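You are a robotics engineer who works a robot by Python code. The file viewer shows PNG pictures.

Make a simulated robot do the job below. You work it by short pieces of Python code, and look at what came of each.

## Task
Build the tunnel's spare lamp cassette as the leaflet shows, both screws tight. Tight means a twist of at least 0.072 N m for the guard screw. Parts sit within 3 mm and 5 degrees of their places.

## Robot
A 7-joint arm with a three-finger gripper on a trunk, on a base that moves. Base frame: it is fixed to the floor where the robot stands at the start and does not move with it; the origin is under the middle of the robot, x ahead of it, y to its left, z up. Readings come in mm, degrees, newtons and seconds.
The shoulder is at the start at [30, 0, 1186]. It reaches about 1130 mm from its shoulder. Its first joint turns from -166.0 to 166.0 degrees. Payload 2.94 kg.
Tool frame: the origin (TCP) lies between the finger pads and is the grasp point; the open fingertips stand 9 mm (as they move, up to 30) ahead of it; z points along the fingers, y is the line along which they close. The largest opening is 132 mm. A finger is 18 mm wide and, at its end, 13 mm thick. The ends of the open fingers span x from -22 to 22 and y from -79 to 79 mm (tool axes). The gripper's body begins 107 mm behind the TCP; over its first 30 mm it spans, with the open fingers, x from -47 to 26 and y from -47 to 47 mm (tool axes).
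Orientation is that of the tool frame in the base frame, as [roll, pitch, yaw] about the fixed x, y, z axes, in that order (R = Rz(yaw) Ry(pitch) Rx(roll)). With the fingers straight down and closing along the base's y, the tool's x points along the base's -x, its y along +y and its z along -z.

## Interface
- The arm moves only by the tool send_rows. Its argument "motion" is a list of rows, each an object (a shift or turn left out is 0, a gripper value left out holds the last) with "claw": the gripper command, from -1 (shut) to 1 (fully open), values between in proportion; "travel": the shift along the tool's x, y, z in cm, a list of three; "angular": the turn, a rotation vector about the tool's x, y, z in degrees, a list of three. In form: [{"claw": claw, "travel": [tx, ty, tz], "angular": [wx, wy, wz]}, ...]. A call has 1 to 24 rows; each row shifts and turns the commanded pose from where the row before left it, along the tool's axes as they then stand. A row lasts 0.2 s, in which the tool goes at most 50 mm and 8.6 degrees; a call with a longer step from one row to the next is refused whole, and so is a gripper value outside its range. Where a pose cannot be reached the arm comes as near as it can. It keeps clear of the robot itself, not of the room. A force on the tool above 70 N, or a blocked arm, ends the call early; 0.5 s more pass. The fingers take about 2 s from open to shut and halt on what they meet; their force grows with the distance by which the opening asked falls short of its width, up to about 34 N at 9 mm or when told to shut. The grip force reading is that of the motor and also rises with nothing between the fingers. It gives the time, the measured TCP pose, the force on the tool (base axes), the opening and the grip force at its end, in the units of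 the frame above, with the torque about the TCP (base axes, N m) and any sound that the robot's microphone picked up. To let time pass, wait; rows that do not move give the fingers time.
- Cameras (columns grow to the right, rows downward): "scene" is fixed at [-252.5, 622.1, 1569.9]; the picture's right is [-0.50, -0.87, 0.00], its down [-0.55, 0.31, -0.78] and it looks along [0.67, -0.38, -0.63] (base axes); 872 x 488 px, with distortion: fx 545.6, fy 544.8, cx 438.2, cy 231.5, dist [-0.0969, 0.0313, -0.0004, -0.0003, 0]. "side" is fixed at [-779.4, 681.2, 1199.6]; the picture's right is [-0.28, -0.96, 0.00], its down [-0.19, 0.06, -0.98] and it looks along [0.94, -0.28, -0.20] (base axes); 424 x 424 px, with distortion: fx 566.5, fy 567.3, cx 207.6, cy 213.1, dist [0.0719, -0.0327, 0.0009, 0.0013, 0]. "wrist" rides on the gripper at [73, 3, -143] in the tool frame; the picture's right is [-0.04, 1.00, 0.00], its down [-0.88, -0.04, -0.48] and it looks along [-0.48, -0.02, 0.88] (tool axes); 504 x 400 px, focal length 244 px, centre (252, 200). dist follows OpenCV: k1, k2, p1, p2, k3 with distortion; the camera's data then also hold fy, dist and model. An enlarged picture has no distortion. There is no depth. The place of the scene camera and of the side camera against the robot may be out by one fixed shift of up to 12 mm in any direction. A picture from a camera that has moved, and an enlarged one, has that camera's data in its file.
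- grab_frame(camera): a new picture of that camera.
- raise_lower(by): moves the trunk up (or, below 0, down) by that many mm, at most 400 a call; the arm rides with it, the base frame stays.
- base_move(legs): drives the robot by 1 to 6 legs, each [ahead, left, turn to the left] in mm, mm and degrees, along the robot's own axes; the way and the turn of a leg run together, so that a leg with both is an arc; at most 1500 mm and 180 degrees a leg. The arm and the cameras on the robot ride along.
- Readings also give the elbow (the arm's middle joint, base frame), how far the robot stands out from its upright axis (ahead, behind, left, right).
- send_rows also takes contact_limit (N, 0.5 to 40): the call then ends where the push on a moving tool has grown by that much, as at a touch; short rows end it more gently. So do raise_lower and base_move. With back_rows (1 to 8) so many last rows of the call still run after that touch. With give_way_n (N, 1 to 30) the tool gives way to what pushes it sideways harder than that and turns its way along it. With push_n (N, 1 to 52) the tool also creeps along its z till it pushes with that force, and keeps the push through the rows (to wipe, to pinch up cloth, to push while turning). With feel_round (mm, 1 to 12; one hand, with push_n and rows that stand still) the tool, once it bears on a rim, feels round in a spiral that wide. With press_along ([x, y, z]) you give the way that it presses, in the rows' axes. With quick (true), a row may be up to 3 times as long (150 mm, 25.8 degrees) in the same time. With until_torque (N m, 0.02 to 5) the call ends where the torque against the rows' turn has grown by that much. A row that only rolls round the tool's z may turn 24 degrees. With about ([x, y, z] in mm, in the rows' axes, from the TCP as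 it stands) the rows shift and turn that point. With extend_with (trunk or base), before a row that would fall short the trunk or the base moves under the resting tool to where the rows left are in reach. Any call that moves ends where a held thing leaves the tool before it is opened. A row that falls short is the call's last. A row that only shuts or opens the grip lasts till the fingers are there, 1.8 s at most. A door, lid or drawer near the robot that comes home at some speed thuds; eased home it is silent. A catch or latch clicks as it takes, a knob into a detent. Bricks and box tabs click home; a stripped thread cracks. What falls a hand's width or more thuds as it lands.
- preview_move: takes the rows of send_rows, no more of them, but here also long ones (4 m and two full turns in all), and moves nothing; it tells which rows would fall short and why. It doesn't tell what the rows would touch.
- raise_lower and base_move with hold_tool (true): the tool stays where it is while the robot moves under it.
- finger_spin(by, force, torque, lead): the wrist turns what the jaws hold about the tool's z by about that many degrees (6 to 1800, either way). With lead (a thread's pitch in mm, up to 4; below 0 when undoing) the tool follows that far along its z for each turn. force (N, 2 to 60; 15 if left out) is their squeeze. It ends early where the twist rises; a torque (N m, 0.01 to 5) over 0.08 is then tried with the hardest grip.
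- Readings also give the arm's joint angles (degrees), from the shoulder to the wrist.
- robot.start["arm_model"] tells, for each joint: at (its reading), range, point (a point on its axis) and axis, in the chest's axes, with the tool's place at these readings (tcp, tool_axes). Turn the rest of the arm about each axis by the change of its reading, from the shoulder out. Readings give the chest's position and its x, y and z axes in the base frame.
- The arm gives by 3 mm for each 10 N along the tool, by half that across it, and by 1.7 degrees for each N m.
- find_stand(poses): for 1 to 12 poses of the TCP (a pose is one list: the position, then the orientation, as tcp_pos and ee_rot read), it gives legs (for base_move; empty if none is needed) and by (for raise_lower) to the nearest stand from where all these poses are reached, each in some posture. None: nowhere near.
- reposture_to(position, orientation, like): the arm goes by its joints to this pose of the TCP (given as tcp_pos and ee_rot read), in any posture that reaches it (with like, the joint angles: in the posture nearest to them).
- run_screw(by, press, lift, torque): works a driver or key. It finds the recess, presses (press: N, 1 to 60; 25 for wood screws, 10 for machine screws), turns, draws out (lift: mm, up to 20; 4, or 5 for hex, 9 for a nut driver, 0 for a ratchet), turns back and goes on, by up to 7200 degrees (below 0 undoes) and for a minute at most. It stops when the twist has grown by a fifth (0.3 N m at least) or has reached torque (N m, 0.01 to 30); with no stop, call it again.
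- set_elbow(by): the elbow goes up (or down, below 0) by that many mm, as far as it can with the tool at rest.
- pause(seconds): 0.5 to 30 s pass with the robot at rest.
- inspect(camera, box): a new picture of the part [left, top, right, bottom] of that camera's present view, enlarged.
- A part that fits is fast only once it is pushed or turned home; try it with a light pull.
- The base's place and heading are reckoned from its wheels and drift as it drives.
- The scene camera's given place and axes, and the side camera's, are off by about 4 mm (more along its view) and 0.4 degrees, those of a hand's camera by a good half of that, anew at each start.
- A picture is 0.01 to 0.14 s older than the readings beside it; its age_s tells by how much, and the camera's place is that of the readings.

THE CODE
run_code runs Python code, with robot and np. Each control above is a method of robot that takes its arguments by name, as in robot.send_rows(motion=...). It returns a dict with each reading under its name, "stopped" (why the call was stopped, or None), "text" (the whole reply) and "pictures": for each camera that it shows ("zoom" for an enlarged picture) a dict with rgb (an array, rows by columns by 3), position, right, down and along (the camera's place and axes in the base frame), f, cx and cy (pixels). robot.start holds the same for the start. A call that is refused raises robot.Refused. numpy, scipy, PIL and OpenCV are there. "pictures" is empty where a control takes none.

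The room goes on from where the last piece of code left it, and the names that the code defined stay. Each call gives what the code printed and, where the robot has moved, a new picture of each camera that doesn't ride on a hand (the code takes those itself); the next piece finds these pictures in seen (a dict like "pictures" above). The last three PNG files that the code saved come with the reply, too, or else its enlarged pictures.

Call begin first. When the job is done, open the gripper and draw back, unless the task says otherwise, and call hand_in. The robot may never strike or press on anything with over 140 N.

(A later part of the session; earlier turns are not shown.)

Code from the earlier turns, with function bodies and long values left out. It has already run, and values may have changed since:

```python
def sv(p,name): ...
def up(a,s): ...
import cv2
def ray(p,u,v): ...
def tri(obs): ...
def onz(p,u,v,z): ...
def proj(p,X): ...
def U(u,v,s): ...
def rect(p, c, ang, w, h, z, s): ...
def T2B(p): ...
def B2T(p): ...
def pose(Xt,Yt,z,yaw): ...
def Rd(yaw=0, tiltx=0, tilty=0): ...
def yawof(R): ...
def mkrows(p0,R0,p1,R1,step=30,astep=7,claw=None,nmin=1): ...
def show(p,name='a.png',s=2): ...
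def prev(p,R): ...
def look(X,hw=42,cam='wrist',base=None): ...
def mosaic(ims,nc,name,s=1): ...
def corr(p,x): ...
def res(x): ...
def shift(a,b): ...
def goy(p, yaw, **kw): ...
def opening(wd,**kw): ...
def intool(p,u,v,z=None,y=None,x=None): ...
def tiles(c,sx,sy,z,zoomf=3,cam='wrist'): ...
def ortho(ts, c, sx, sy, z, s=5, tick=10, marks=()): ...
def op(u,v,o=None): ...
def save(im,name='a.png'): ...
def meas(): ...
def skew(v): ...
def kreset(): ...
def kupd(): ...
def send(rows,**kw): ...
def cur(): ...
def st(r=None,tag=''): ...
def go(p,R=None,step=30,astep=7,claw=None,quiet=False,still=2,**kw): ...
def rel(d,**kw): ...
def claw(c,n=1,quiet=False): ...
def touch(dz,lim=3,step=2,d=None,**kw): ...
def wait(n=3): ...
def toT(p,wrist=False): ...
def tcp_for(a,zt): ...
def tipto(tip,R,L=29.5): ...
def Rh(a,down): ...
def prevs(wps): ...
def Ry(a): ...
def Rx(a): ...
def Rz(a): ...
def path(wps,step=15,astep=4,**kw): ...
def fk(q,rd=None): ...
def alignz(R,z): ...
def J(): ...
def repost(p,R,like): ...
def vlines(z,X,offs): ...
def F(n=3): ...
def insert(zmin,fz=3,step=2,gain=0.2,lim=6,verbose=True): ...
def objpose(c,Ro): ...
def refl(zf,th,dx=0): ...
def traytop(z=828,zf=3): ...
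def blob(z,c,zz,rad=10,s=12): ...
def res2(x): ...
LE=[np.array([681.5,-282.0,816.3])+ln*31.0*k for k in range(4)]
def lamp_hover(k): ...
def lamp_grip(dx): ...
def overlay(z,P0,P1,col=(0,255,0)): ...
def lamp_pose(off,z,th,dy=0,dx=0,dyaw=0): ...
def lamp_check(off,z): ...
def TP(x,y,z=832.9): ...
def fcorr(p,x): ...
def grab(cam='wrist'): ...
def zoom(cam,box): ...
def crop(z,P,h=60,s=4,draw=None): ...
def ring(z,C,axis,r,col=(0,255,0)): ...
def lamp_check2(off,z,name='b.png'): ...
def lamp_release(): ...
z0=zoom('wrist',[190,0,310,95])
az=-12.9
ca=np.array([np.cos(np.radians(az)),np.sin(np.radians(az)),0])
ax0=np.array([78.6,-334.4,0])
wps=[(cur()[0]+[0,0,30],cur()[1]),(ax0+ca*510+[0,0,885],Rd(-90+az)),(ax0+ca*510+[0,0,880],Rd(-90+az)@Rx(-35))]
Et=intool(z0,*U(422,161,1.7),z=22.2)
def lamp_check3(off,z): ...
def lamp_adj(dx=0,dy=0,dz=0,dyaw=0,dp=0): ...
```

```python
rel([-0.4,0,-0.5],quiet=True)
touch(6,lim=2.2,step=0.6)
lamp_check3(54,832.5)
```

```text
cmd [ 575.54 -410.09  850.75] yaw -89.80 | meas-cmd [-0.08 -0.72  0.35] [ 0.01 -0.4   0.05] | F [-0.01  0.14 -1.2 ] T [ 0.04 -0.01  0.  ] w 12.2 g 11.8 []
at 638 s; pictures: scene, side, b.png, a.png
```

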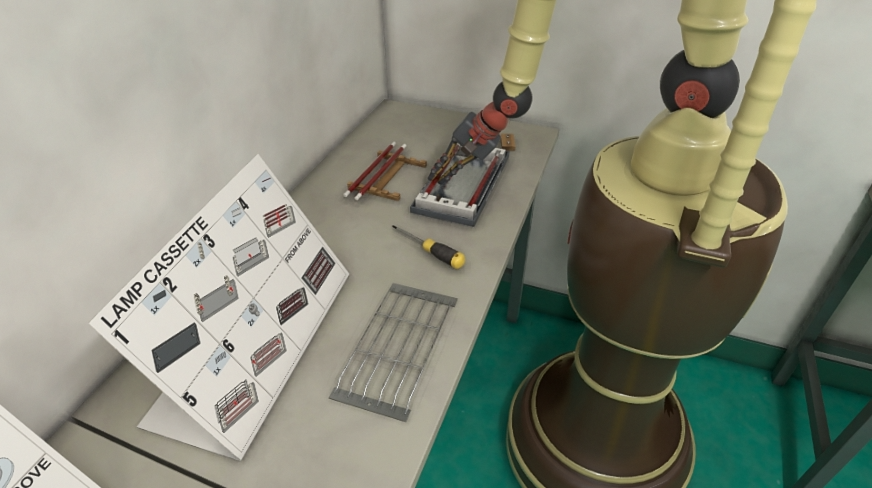

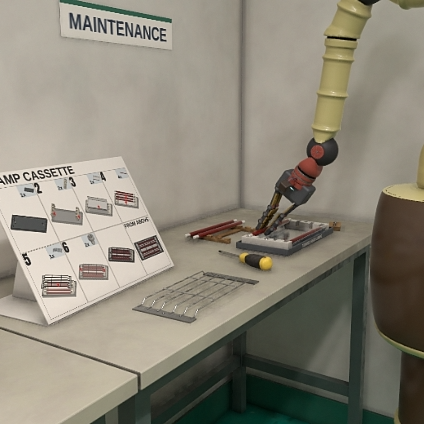

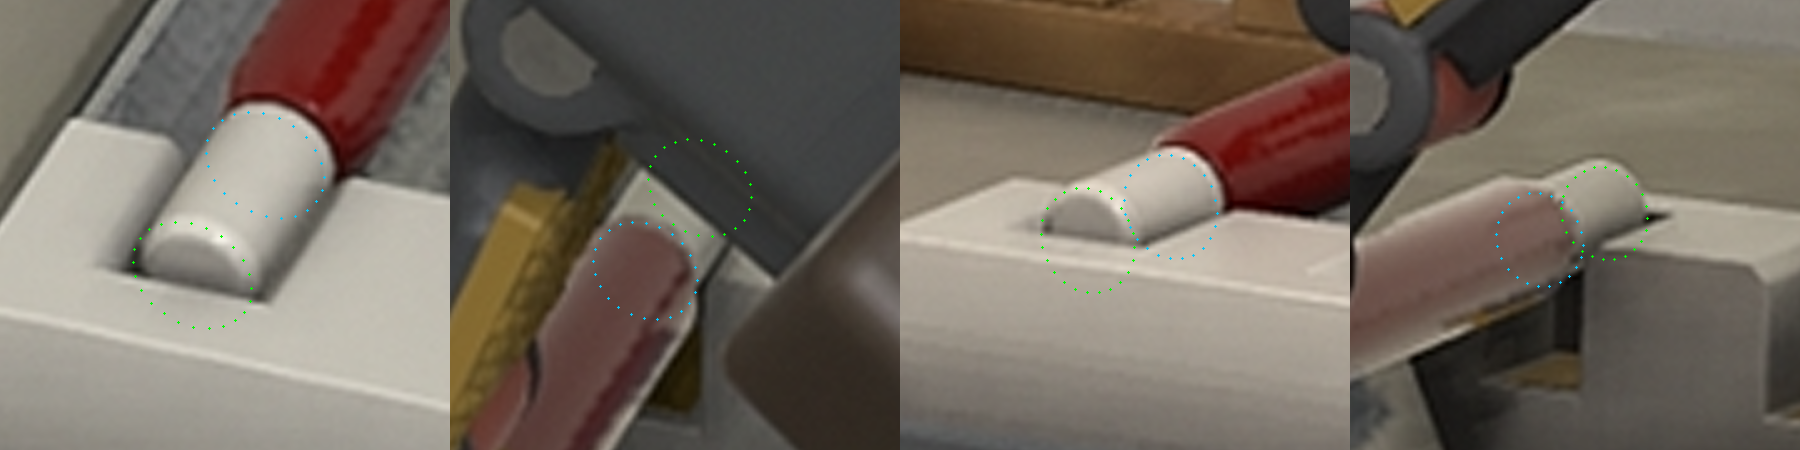

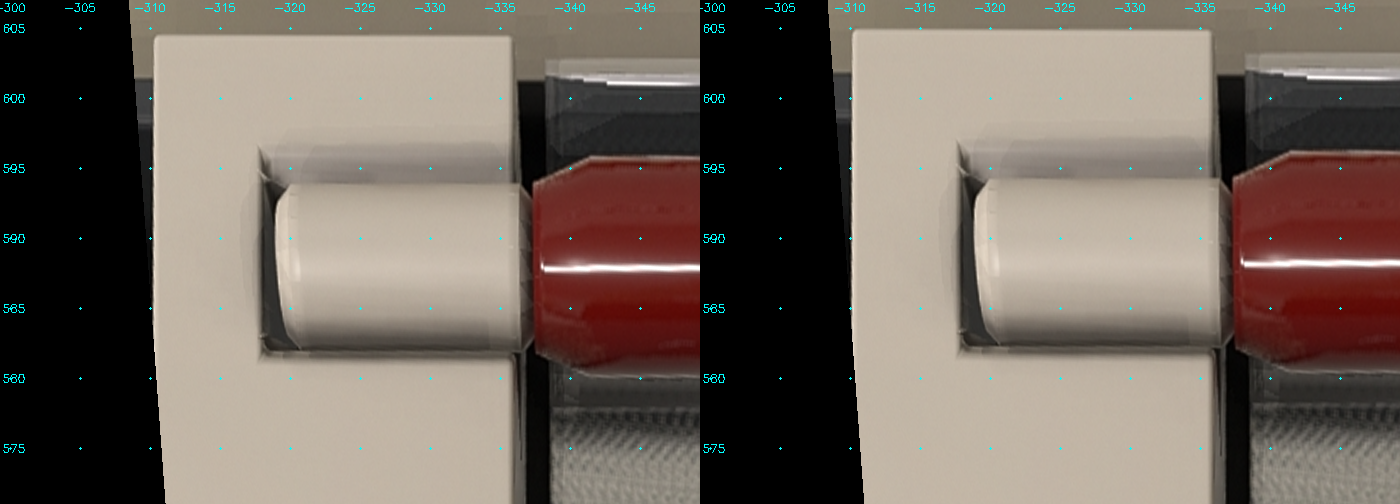

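```python
rel([0.3,0.4,0],quiet=True)
touch(10.8,lim=2.2,step=0.7);wait(3)
lamp_check2(54,822.3)
```

```text
cmd [ 575.69 -409.77  840.9 ] yaw -89.79 | meas-cmd [ 0.24 -0.65  0.  ] [ 0.01 -0.36  0.04] | F [-0.31 -0.52 -0.5 ] T [ 0.05 -0.   -0.01] w 12.8 g 12.3 ["stopped in row 16: the force on the tool changed by as much as was asked; the commanded pose now lies on the row's line, as far along as the tool got"]
 cmd [ 575.72 -409.85  840.9 ] yaw -89.78 | meas-cmd [ 0.21 -0.57  0.  ] [ 0.01 -0.33  0.04] | F [-0.24 -0.27  0.14] T [ 0.03  0.   -0.04] w 12.8 g 12.1 []
at 643 s; pictures: scene, side, b.png
```

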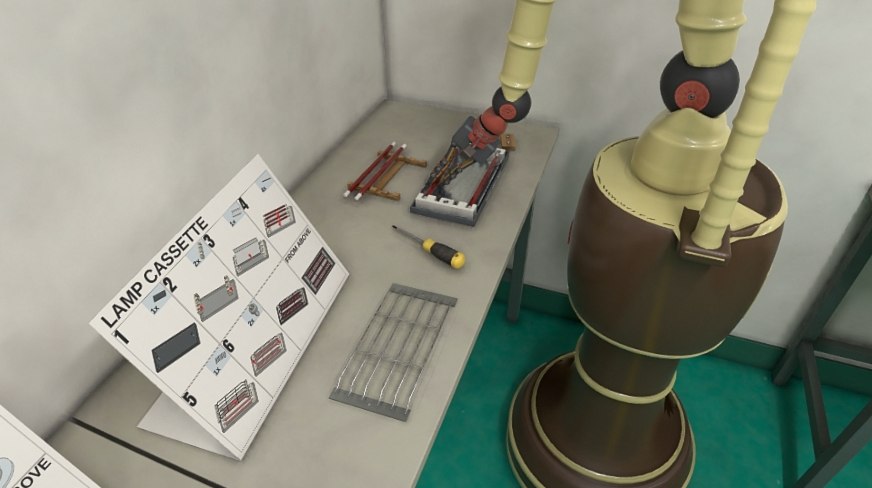

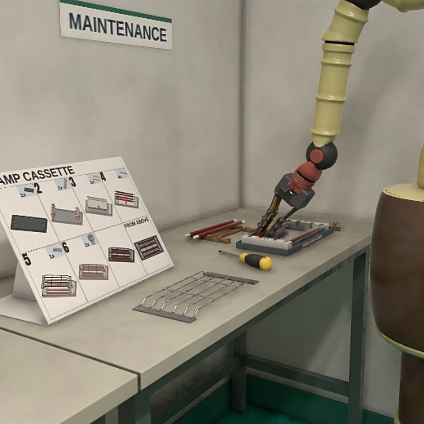

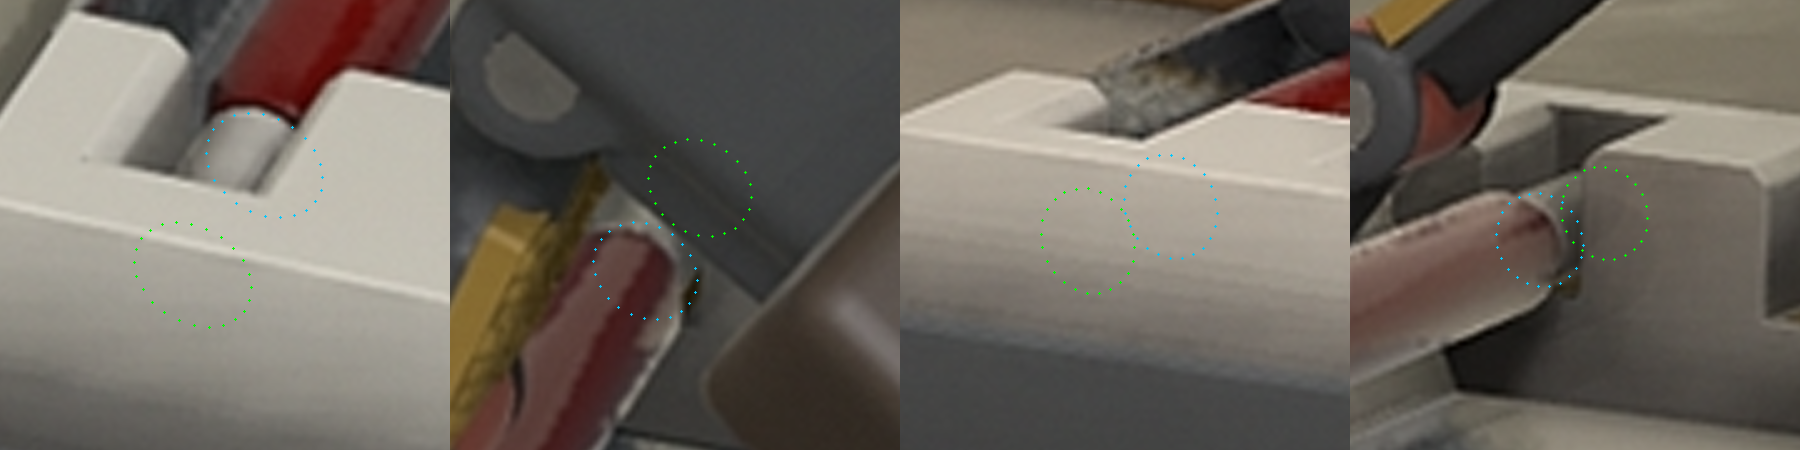

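```python
lamp_release()
path([(ax0+ca*510+[0,0,885],Rd(-90+az)@Rx(-35)),(ax0+ca*510+[0,0,890],Rd(-90+az))],step=20,astep=5);print(J())
save(lamp_hover(2));st()
```

```text
cmd [ 575.73 -409.93  840.86] yaw -89.78 | meas-cmd [ 0.06 -0.5  -0.06] [-0.08 -0.12  0.03] | F [-0.07  0.18 -0.11] T [-0.01 -0.02 -0.02] w 16.0 g 0.0 []
 cmd [ 565.59 -410.03  855.29] yaw -89.77 | meas-cmd [ 1.59 -1.01 -0.69] [ 0.02 -0.21  0.03] | F [0.32 0.06 0.25] T [-0.    0.01  0.02] w 16.0 g 0.2 []
 cmd [ 576.05 -448.44  889.95] yaw -102.93 | meas-cmd [-0.3  -0.46  0.65] [ 0.09 -0.05 -0.17] | F [-0.43 -0.4   0.24] T [-0.01  0.01  0.02] w 16.0 g 0.1 []
[12.4 17.9 39.1 95.4  0.1 27.4 90.2]
 cmd [ 739.46 -376.75  858.43] yaw -92.42 | meas-cmd [-0.47 -0.66  0.37] [ 0.09  0.   -0.08] | F [-0.04 -0.17 -0.33] T [-0.01  0.02 -0.01] w 17.7 g 0.0 []
at 655 s; pictures: scene, side, a.png
```

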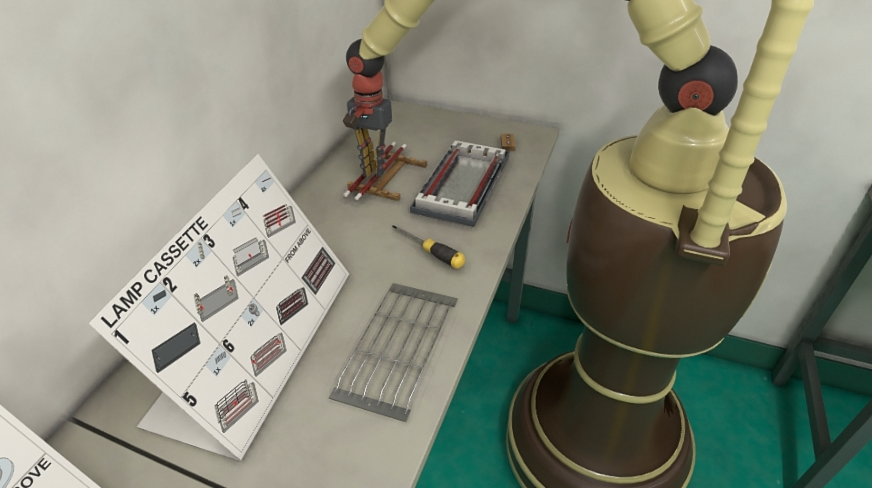

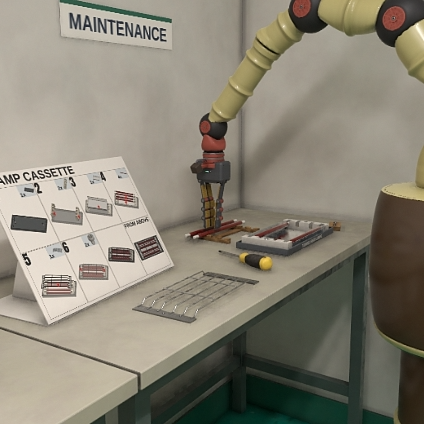

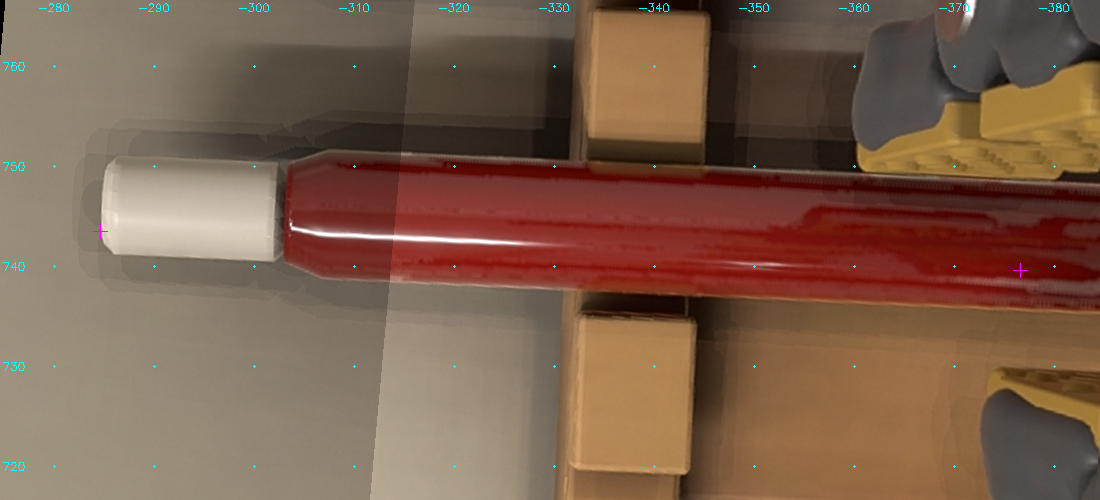

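```python
lamp_grip(2.7)
rel([0,0,12],step=3,quiet=True)
z0=zoom('wrist',[190,0,310,95])
def cap_end(z0):
    g=z0['rgb'].astype(int);m=((g.sum(2)>3*150)&(g[...,2]>140)).astype(np.uint8);m[:,:195]=0;m[:,305:]=0
    n,lab,stt,_=cv2.connectedComponentsWithStats(m);k=1+np.argmax(stt[1:,4]);ys,xs=np.where(lab==k);top=ys.min()
    row=xs[ys==top+18];return (row.min()+row.max())/2,top+3.3
u,v=cap_end(z0);Et=intool(z0,u,v,z=22.2);print(u,v,Et);im=z0['rgb'].copy();cv2.drawMarker(im,(int(u),int(v)),(255,0,0),0,10,1);save(im,'c.png')
path([(cur()[0]+[0,0,25],cur()[1]),lamp_pose(-22,855,0),lamp_pose(-22,840,0)],step=15,astep=3)
lamp_check3(-22,840)
```

```text
cmd [ 742.34 -376.63  838.25] yaw -92.43 | meas-cmd [0.66 0.42 0.85] [ 0.07  0.02 -0.07] | F [-0.36  0.44  0.46] T [-0.03 -0.    0.  ] w 17.7 g 0.0 []
 cmd [ 742.5  -376.52  838.43] yaw -92.43 | meas-cmd [0.7  0.53 0.77] [-0.03  0.12 -0.07] | F [-0.36 -0.24  0.88] T [-0.01 -0.    0.  ] w 12.5 g 10.6 []
 cmd [ 742.48 -376.14  841.32] yaw -92.43 | meas-cmd [ 0.02  0.87 -0.22] [-0.03  0.09 -0.07] | F [-0.24  0.38 -0.31] T [-0.01  0.01  0.03] w 12.5 g 10.2 []
236.5 87.3 [92.27 -1.47 22.2 ]
 cmd [ 514.31 -411.92  861.69] yaw -90.08 | meas-cmd [-0.23 -0.65 -0.49] [-0.    0.09  0.18] | F [-0.08 -0.03 -0.17] T [-0.01 -0.   -0.01] w 12.5 g 10.2 []
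at 667 s; pictures: scene, side, c.png, b.png, a.png
```

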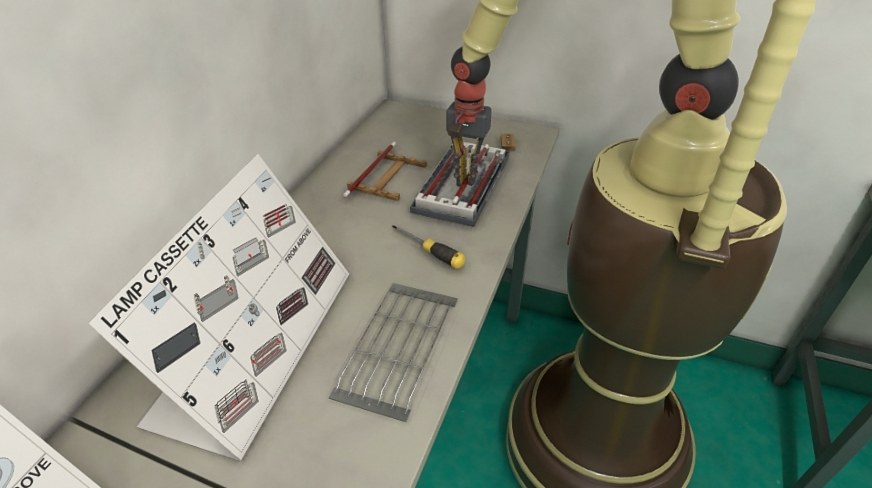

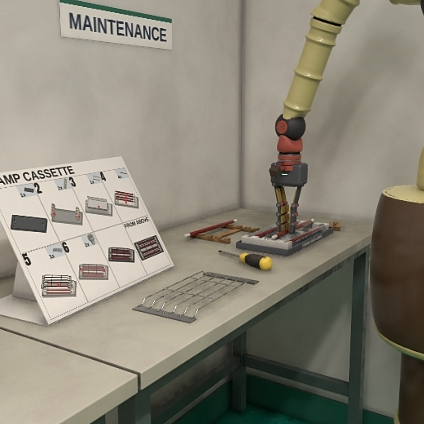

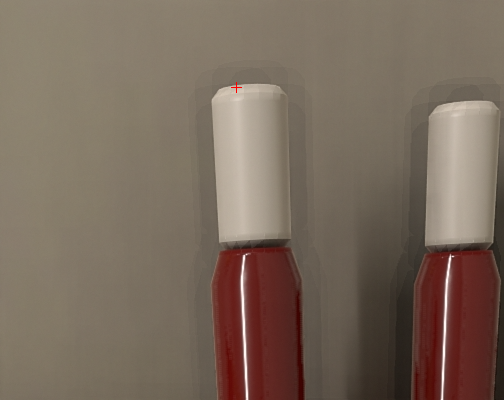

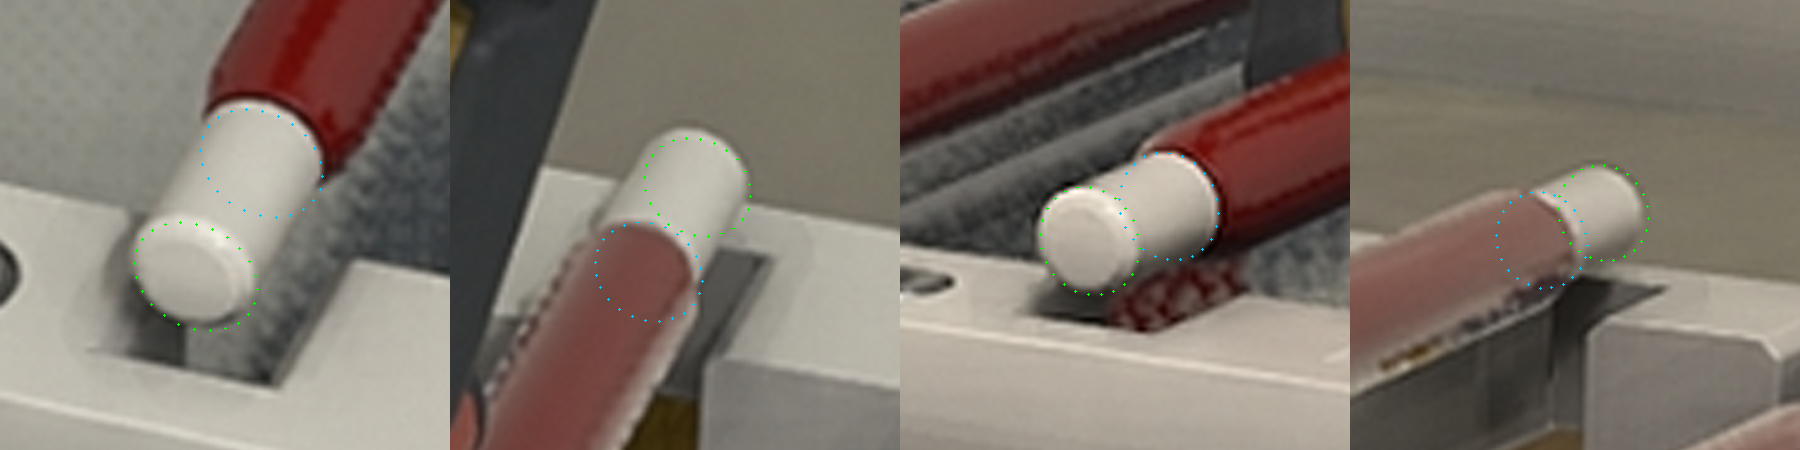

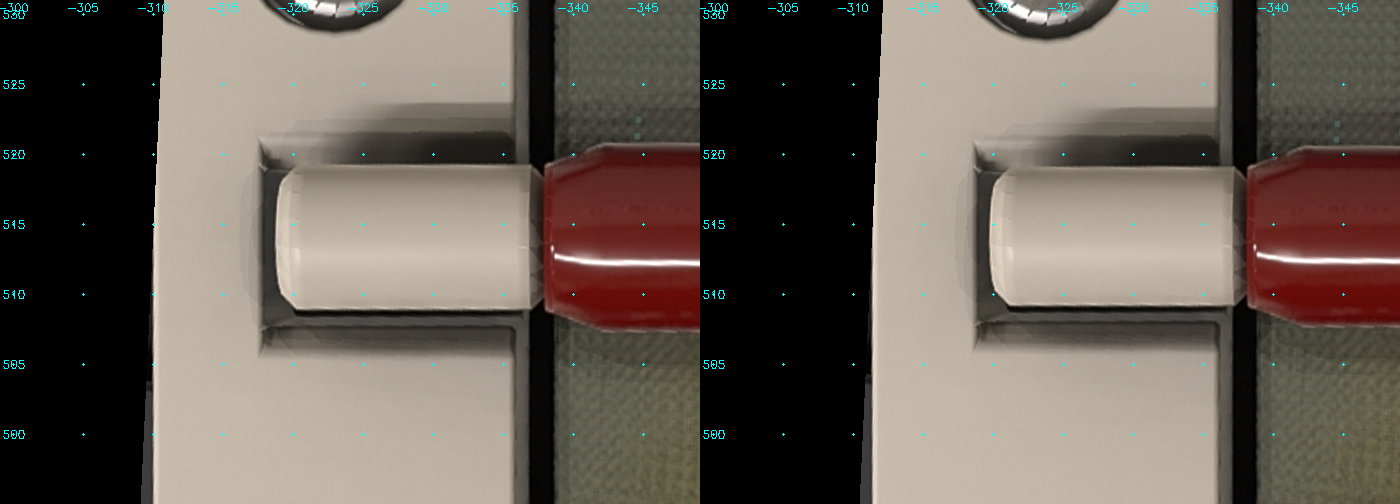

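```python
rel([-0.6,1.2,-1],quiet=True)
touch(6.5,lim=2.2,step=0.6)
lamp_check3(-22,832.5)
```

```text
cmd [ 513.45 -410.6   854.42] yaw -90.05 | meas-cmd [-0.7   0.34  0.98] [0.09 0.15 0.15] | F [ 0.51  0.61 -0.7 ] T [0.05 0.01 0.02] w 12.5 g 10.0 []
at 670 s; pictures: scene, side, b.png, a.png
```

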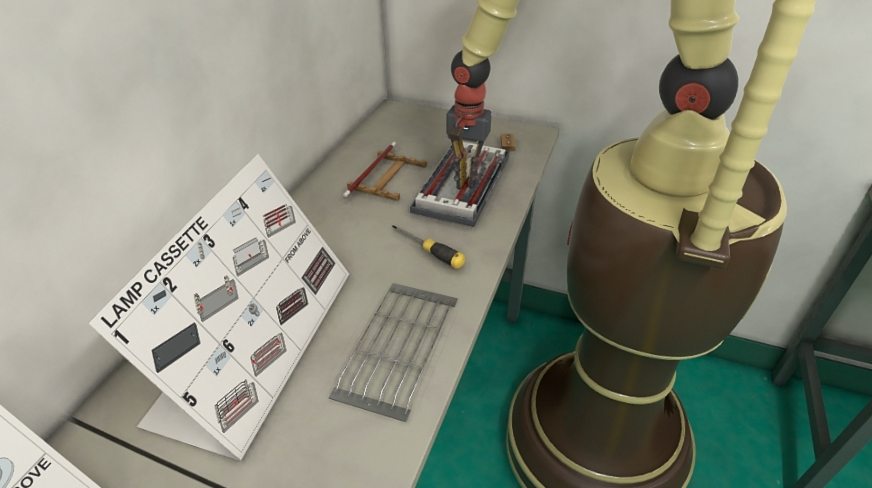

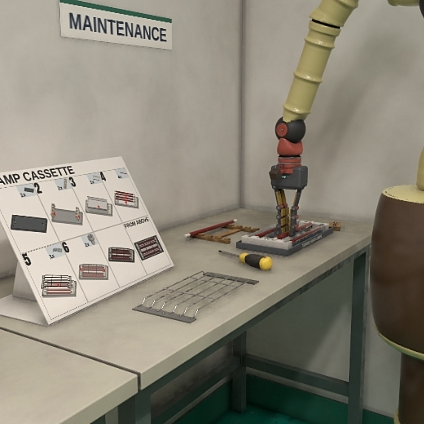

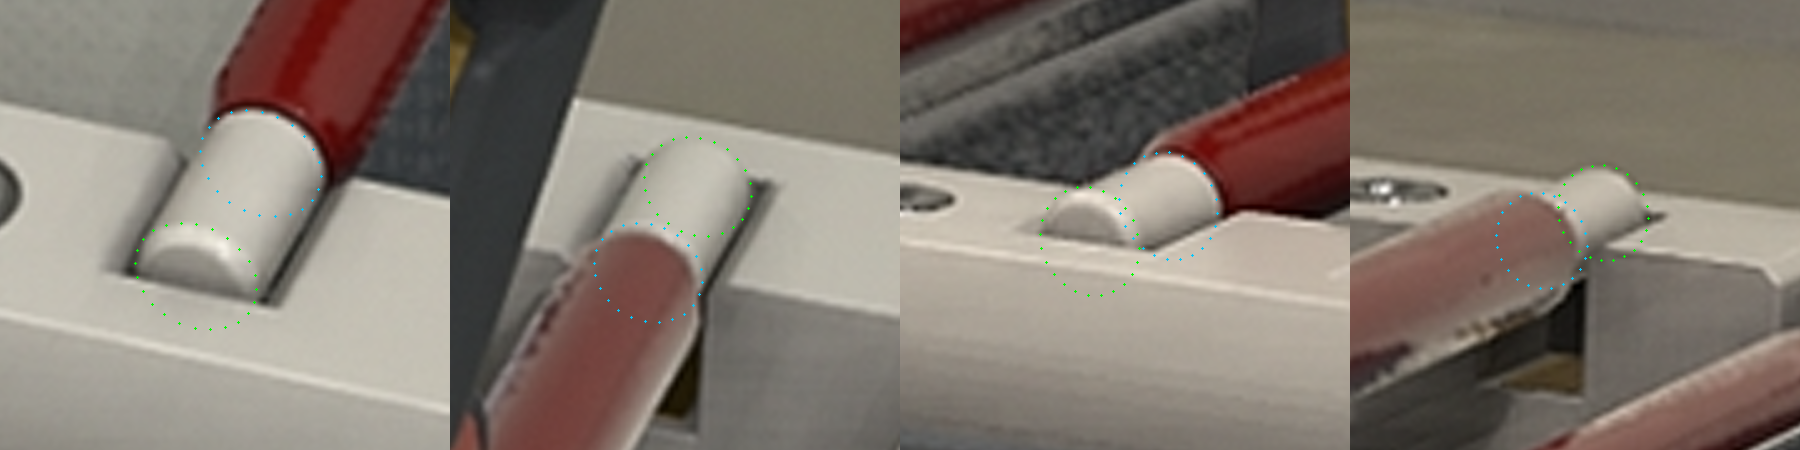

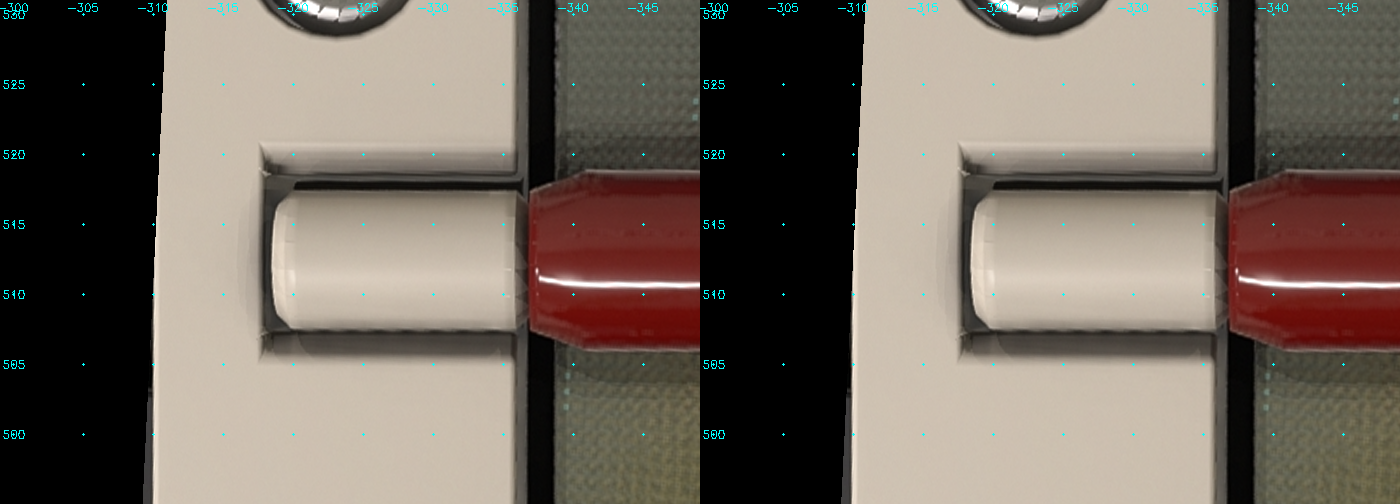

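```python
rel([0.3,0,0],quiet=True)
touch(10.2,lim=2.2,step=0.7);wait(3)
lamp_check2(-22,822.3)
if cur()[0][2]<845.5:
    lamp_release()
    LE=[e+[2.3,0,0] for e in LE]
    save(lamp_hover(3));st()
```

```text
cmd [ 513.81 -410.54  844.1 ] yaw -90.02 | meas-cmd [ 0.06 -0.41 -0.1 ] [-0.01  0.05  0.12] | F [ 0.24 -0.33  1.  ] T [-0.08  0.01  0.03] w 12.5 g 10.7 []
 cmd [ 513.82 -410.6   844.09] yaw -90.01 | meas-cmd [ 0.05 -0.35 -0.09] [-0.01  0.04  0.11] | F [ 0.02 -0.34  0.07] T [ 0.   -0.01  0.  ] w 12.5 g 10.2 []
 cmd [ 513.83 -410.67  844.08] yaw -90.00 | meas-cmd [ 0.05 -0.42 -0.08] [-0.01  0.13  0.1 ] | F [ 0.16 -0.17  0.43] T [-0.04 -0.   -0.01] w 15.9 g 0.1 []
 cmd [ 513.83 -410.53  862.1 ] yaw -89.99 | meas-cmd [-0.15  0.91  0.1 ] [-0.    0.12  0.09] | F [-0.5  -0.02 -0.2 ] T [-0.02  0.03 -0.01] w 15.9 g 0.1 []
 cmd [ 773.26 -378.27  858.31] yaw -92.46 | meas-cmd [ 0.95 -0.89 -0.01] [ 0.09 -0.09 -0.24] | F [ 0.18  0.1  -0.32] T [ 0.   -0.01  0.  ] w 18.2 g 0.1 []
at 683 s; pictures: scene, side, b.png, a.png
```

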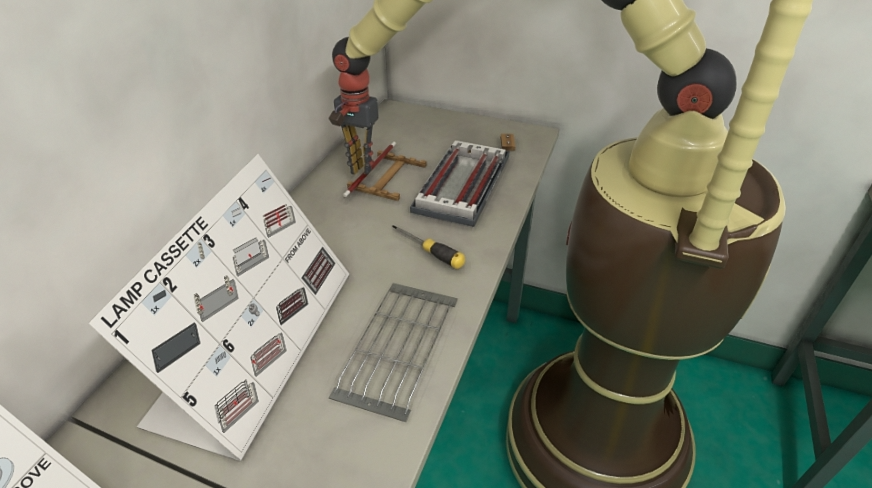

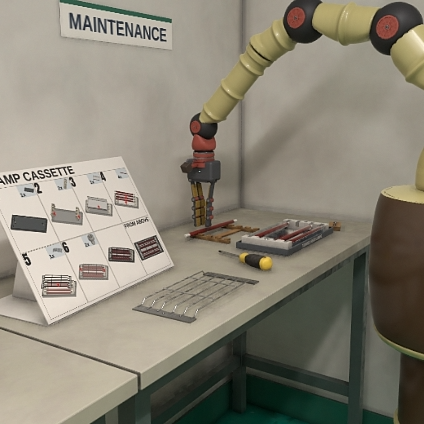

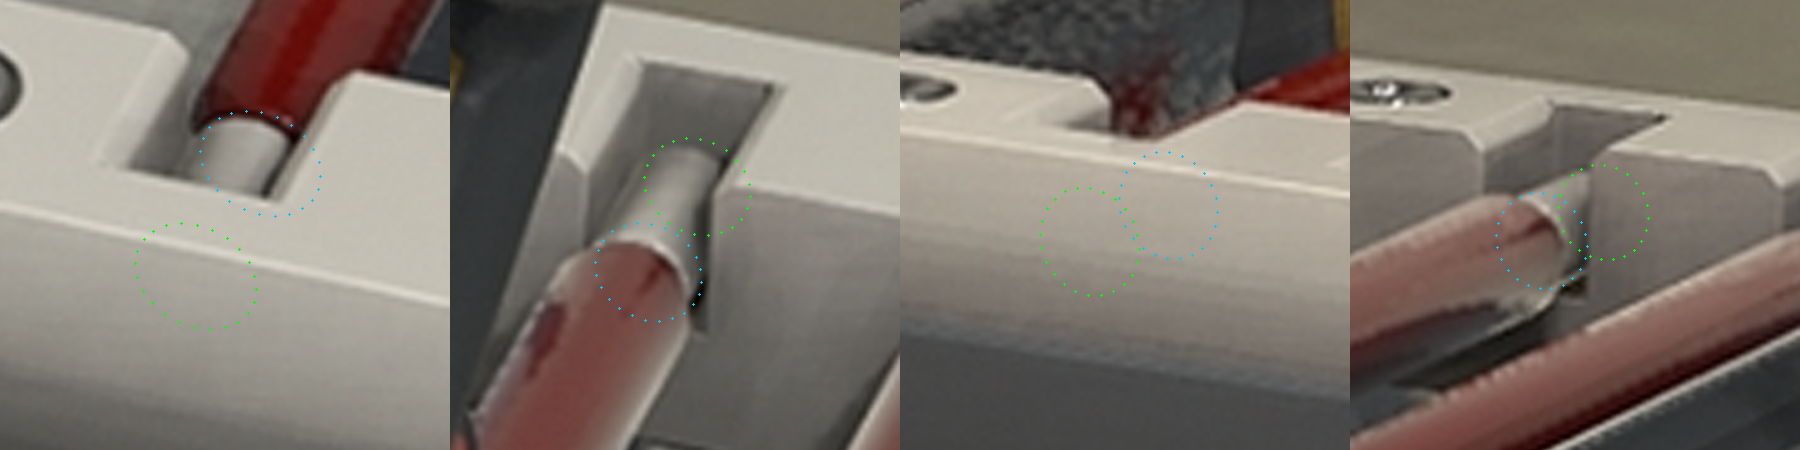

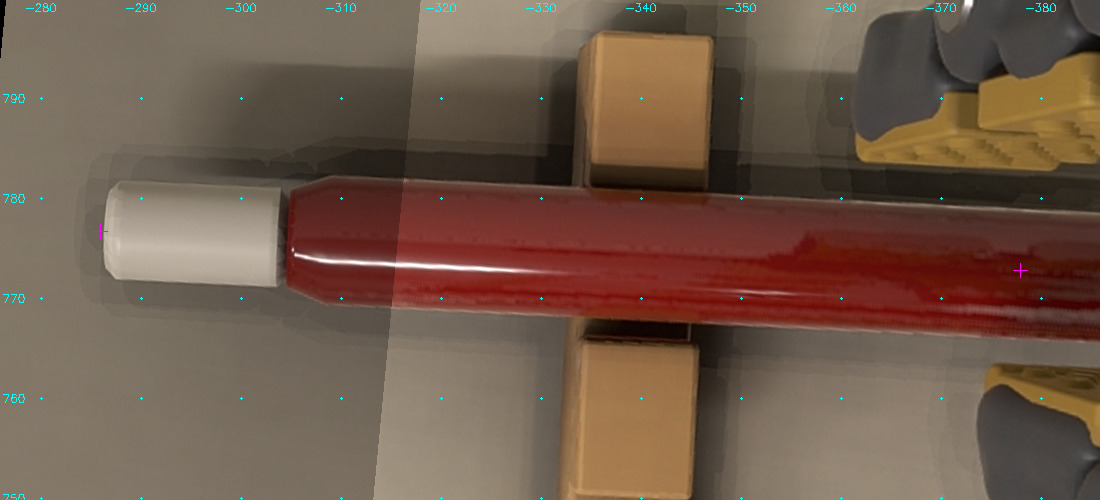

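```python
lamp_grip(-0.5)
rel([0,0,12],step=3,quiet=True)
z0=zoom('wrist',[190,0,310,95])
u,v=cap_end(z0);Et=intool(z0,249,v,z=22.2);print(u,v,Et)
path([(cur()[0]+[0,0,25],cur()[1]),lamp_pose(22,855,0),lamp_pose(22,840,0)],step=15,astep=3)
lamp_check3(22,840)
```

```text
cmd [ 772.34 -378.31  838.19] yaw -92.49 | meas-cmd [-1.39 -0.08  0.61] [ 0.08  0.01 -0.21] | F [-0.    0.45  0.22] T [-0.04  0.02  0.02] w 18.2 g 0.1 []
 cmd [ 772.16 -378.34  838.28] yaw -92.52 | meas-cmd [-0.72 -0.07  0.32] [-0.02  0.01 -0.18] | F [ 0.18 -0.16  0.01] T [-0.02  0.04  0.  ] w 12.6 g 12.7 []
 cmd [ 772.88 -378.46  840.95] yaw -92.57 | meas-cmd [ 1.64 -0.18 -0.75] [-0.01  0.01 -0.13] | F [ 0.14 -0.36 -0.42] T [0.02 0.01 0.02] w 12.6 g 12.8 []
235.0 92.3 [92.   0.4 22.2]
 cmd [ 556.8  -410.32  862.17] yaw -90.19 | meas-cmd [ 0.71  1.12 -0.17] [-0.08  0.08  0.09] | F [ 0.39 -0.03 -0.69] T [ 0.03 -0.01  0.01] w 12.6 g 13.0 []
at 695 s; pictures: scene, side, b.png, a.png
```

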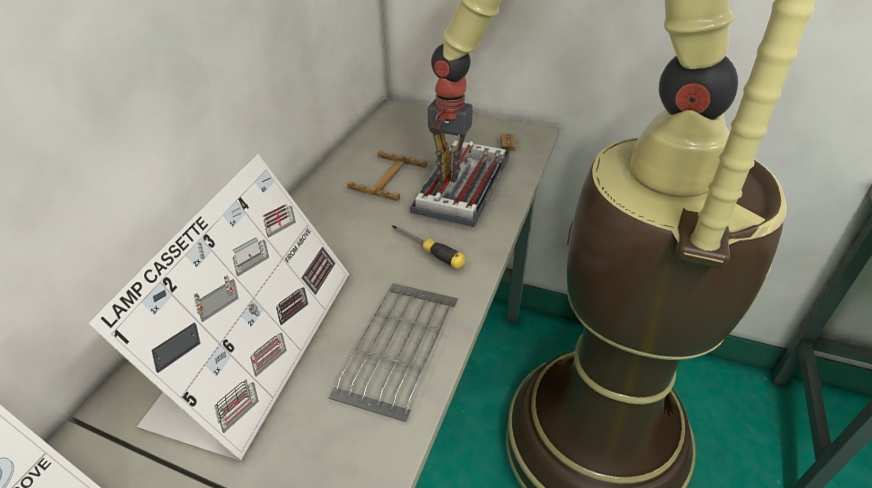

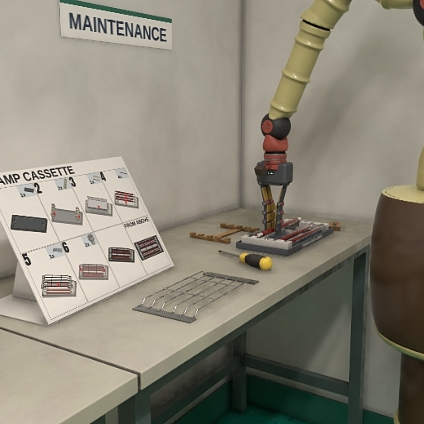

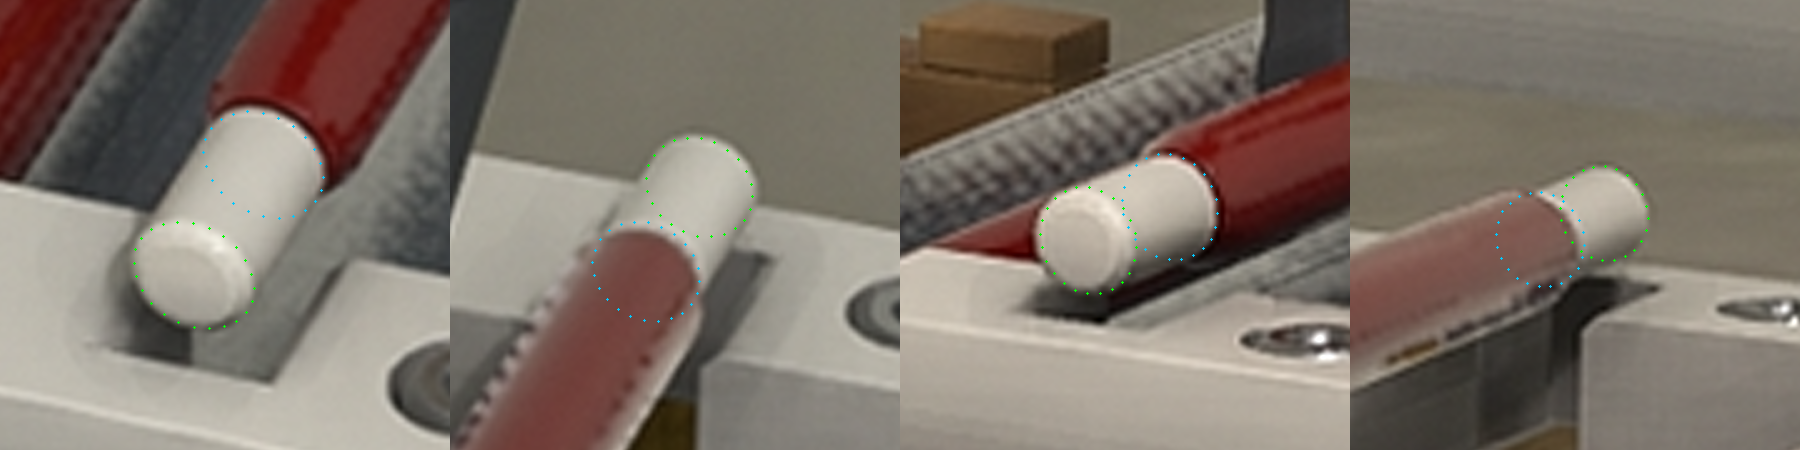

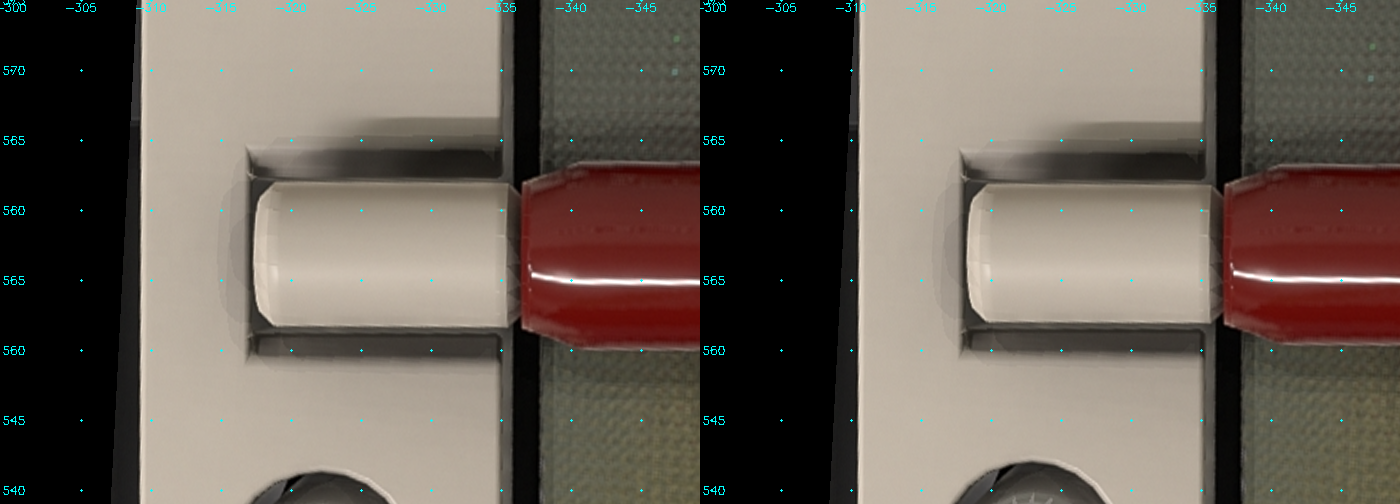

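```python
rel([0,0.5,-1],quiet=True)
r=touch(6.5,lim=2.2,step=0.6)
lamp_check2(22,832.5,'c.png')
if not r['stopped']:
    touch(10.4,lim=2.2,step=0.7);wait(3)
lamp_check2(22,822.3)
```

```text
cmd [ 556.87 -410.18  854.69] yaw -90.16 | meas-cmd [-0.05 -0.91  0.31] [-0.06  0.07  0.06] | F [-0.49 -0.11 -1.3 ] T [-0.04  0.    0.06] w 12.6 g 13.3 []
 cmd [ 556.86 -410.29  844.22] yaw -90.15 | meas-cmd [-0.06 -0.53 -0.42] [-0.05  0.06  0.05] | F [ 0.8   0.64 -0.4 ] T [ 0.02 -0.02 -0.03] w 12.6 g 13.0 []
 cmd [ 556.87 -410.37  844.18] yaw -90.14 | meas-cmd [ 0.07 -0.43 -0.18] [-0.05  0.06  0.04] | F [ 0.19  0.05 -0.29] T [ 0.03 -0.01 -0.01] w 12.6 g 12.9 []
at 702 s; pictures: scene, side, c.png, b.png
```

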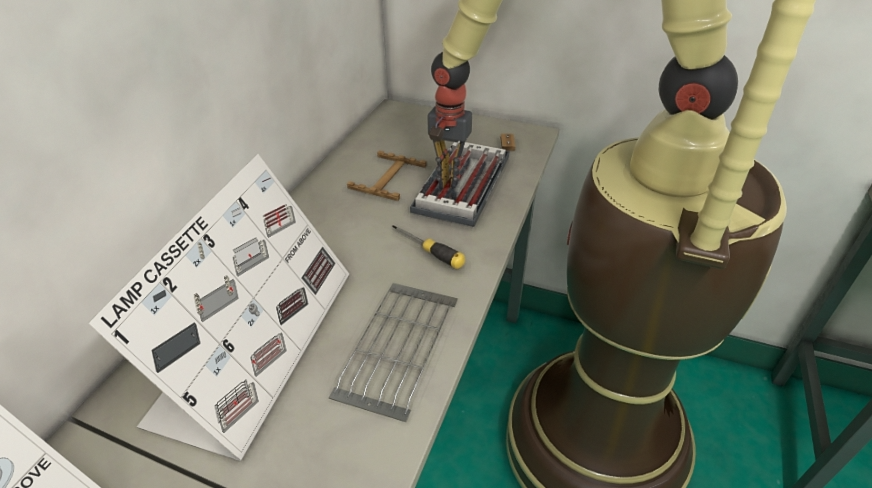

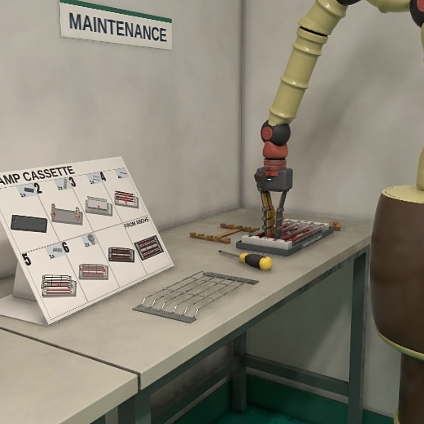

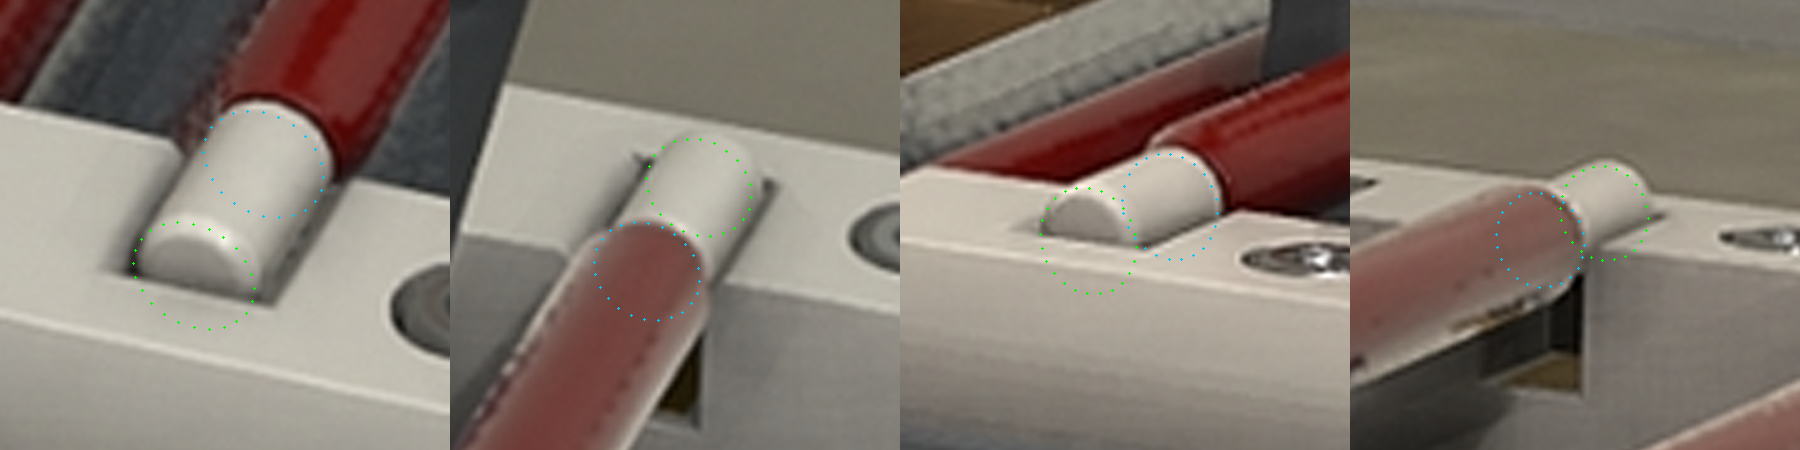

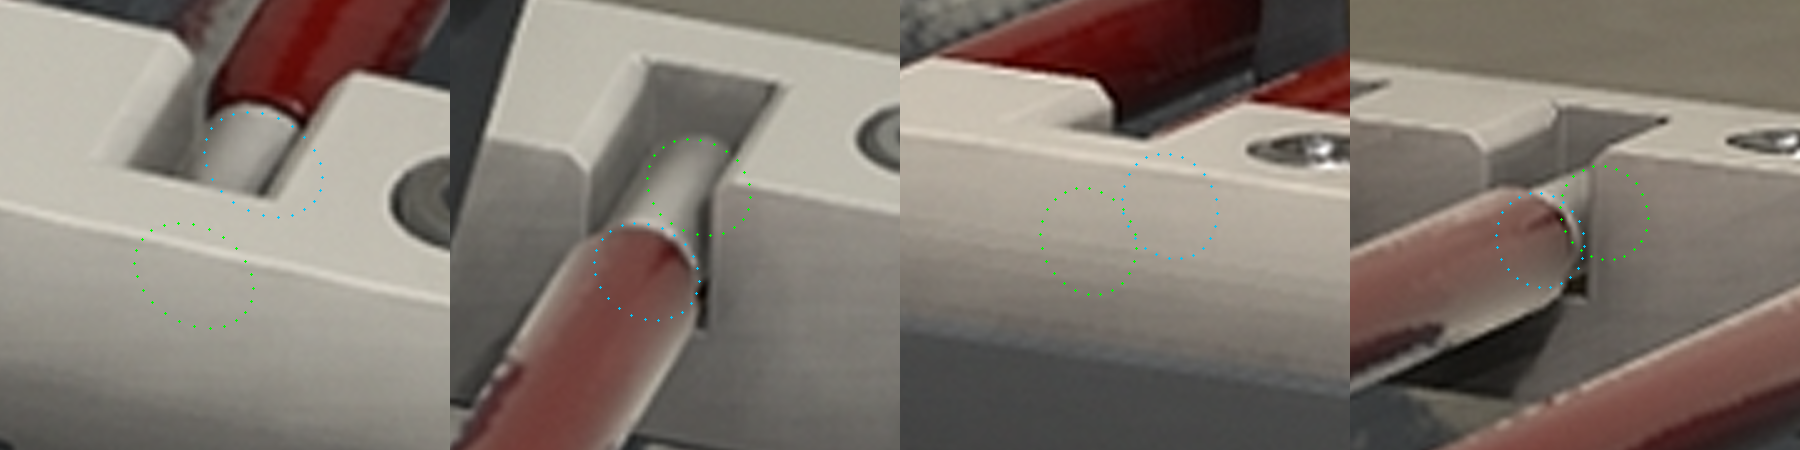

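```python
rel([0,0,-0.6],quiet=True)
lamp_release()
opening(132,quiet=True)
go([534,-400,980],Rd(-90.2),quiet=True)
t,im=traytop();save(im)
path([([520,-200,970],Rd(-45)),([500,70,960],Rd(0))],step=30,astep=7)
tg1=tiles([480,76],180,330,[800,815]);save(ortho(tg1,[480,76],180,330,802,s=5),'b.png')
show(look([480,170,805],hw=40,cam='side'),'c.png',2.5)
```

```text
cmd [ 556.72 -410.47  843.6 ] yaw -90.14 | meas-cmd [-0.52  0.03 -0.  ] [ 0.05  0.05 -0.06] | F [0.28 0.07 0.47] T [0.03 0.01 0.01] w 16.0 g 0.0 []
 cmd [ 556.71 -410.42  861.63] yaw -90.15 | meas-cmd [-0.18  0.22  0.17] [ 0.04  0.05 -0.05] | F [-0.26 -0.65  0.76] T [-0.04  0.02  0.02] w 16.0 g 0.0 []
 cmd [500.63  70.24 959.31] yaw -0.06 | meas-cmd [ 0.28  0.41 -0.41] [ 0.05  0.   -0.04] | F [-0.18 -0.02  0.09] T [-0.01 -0.03 -0.01] w 132.2 g 0.1 []
at 715 s; pictures: scene, side, a.png, b.png, c.png
```

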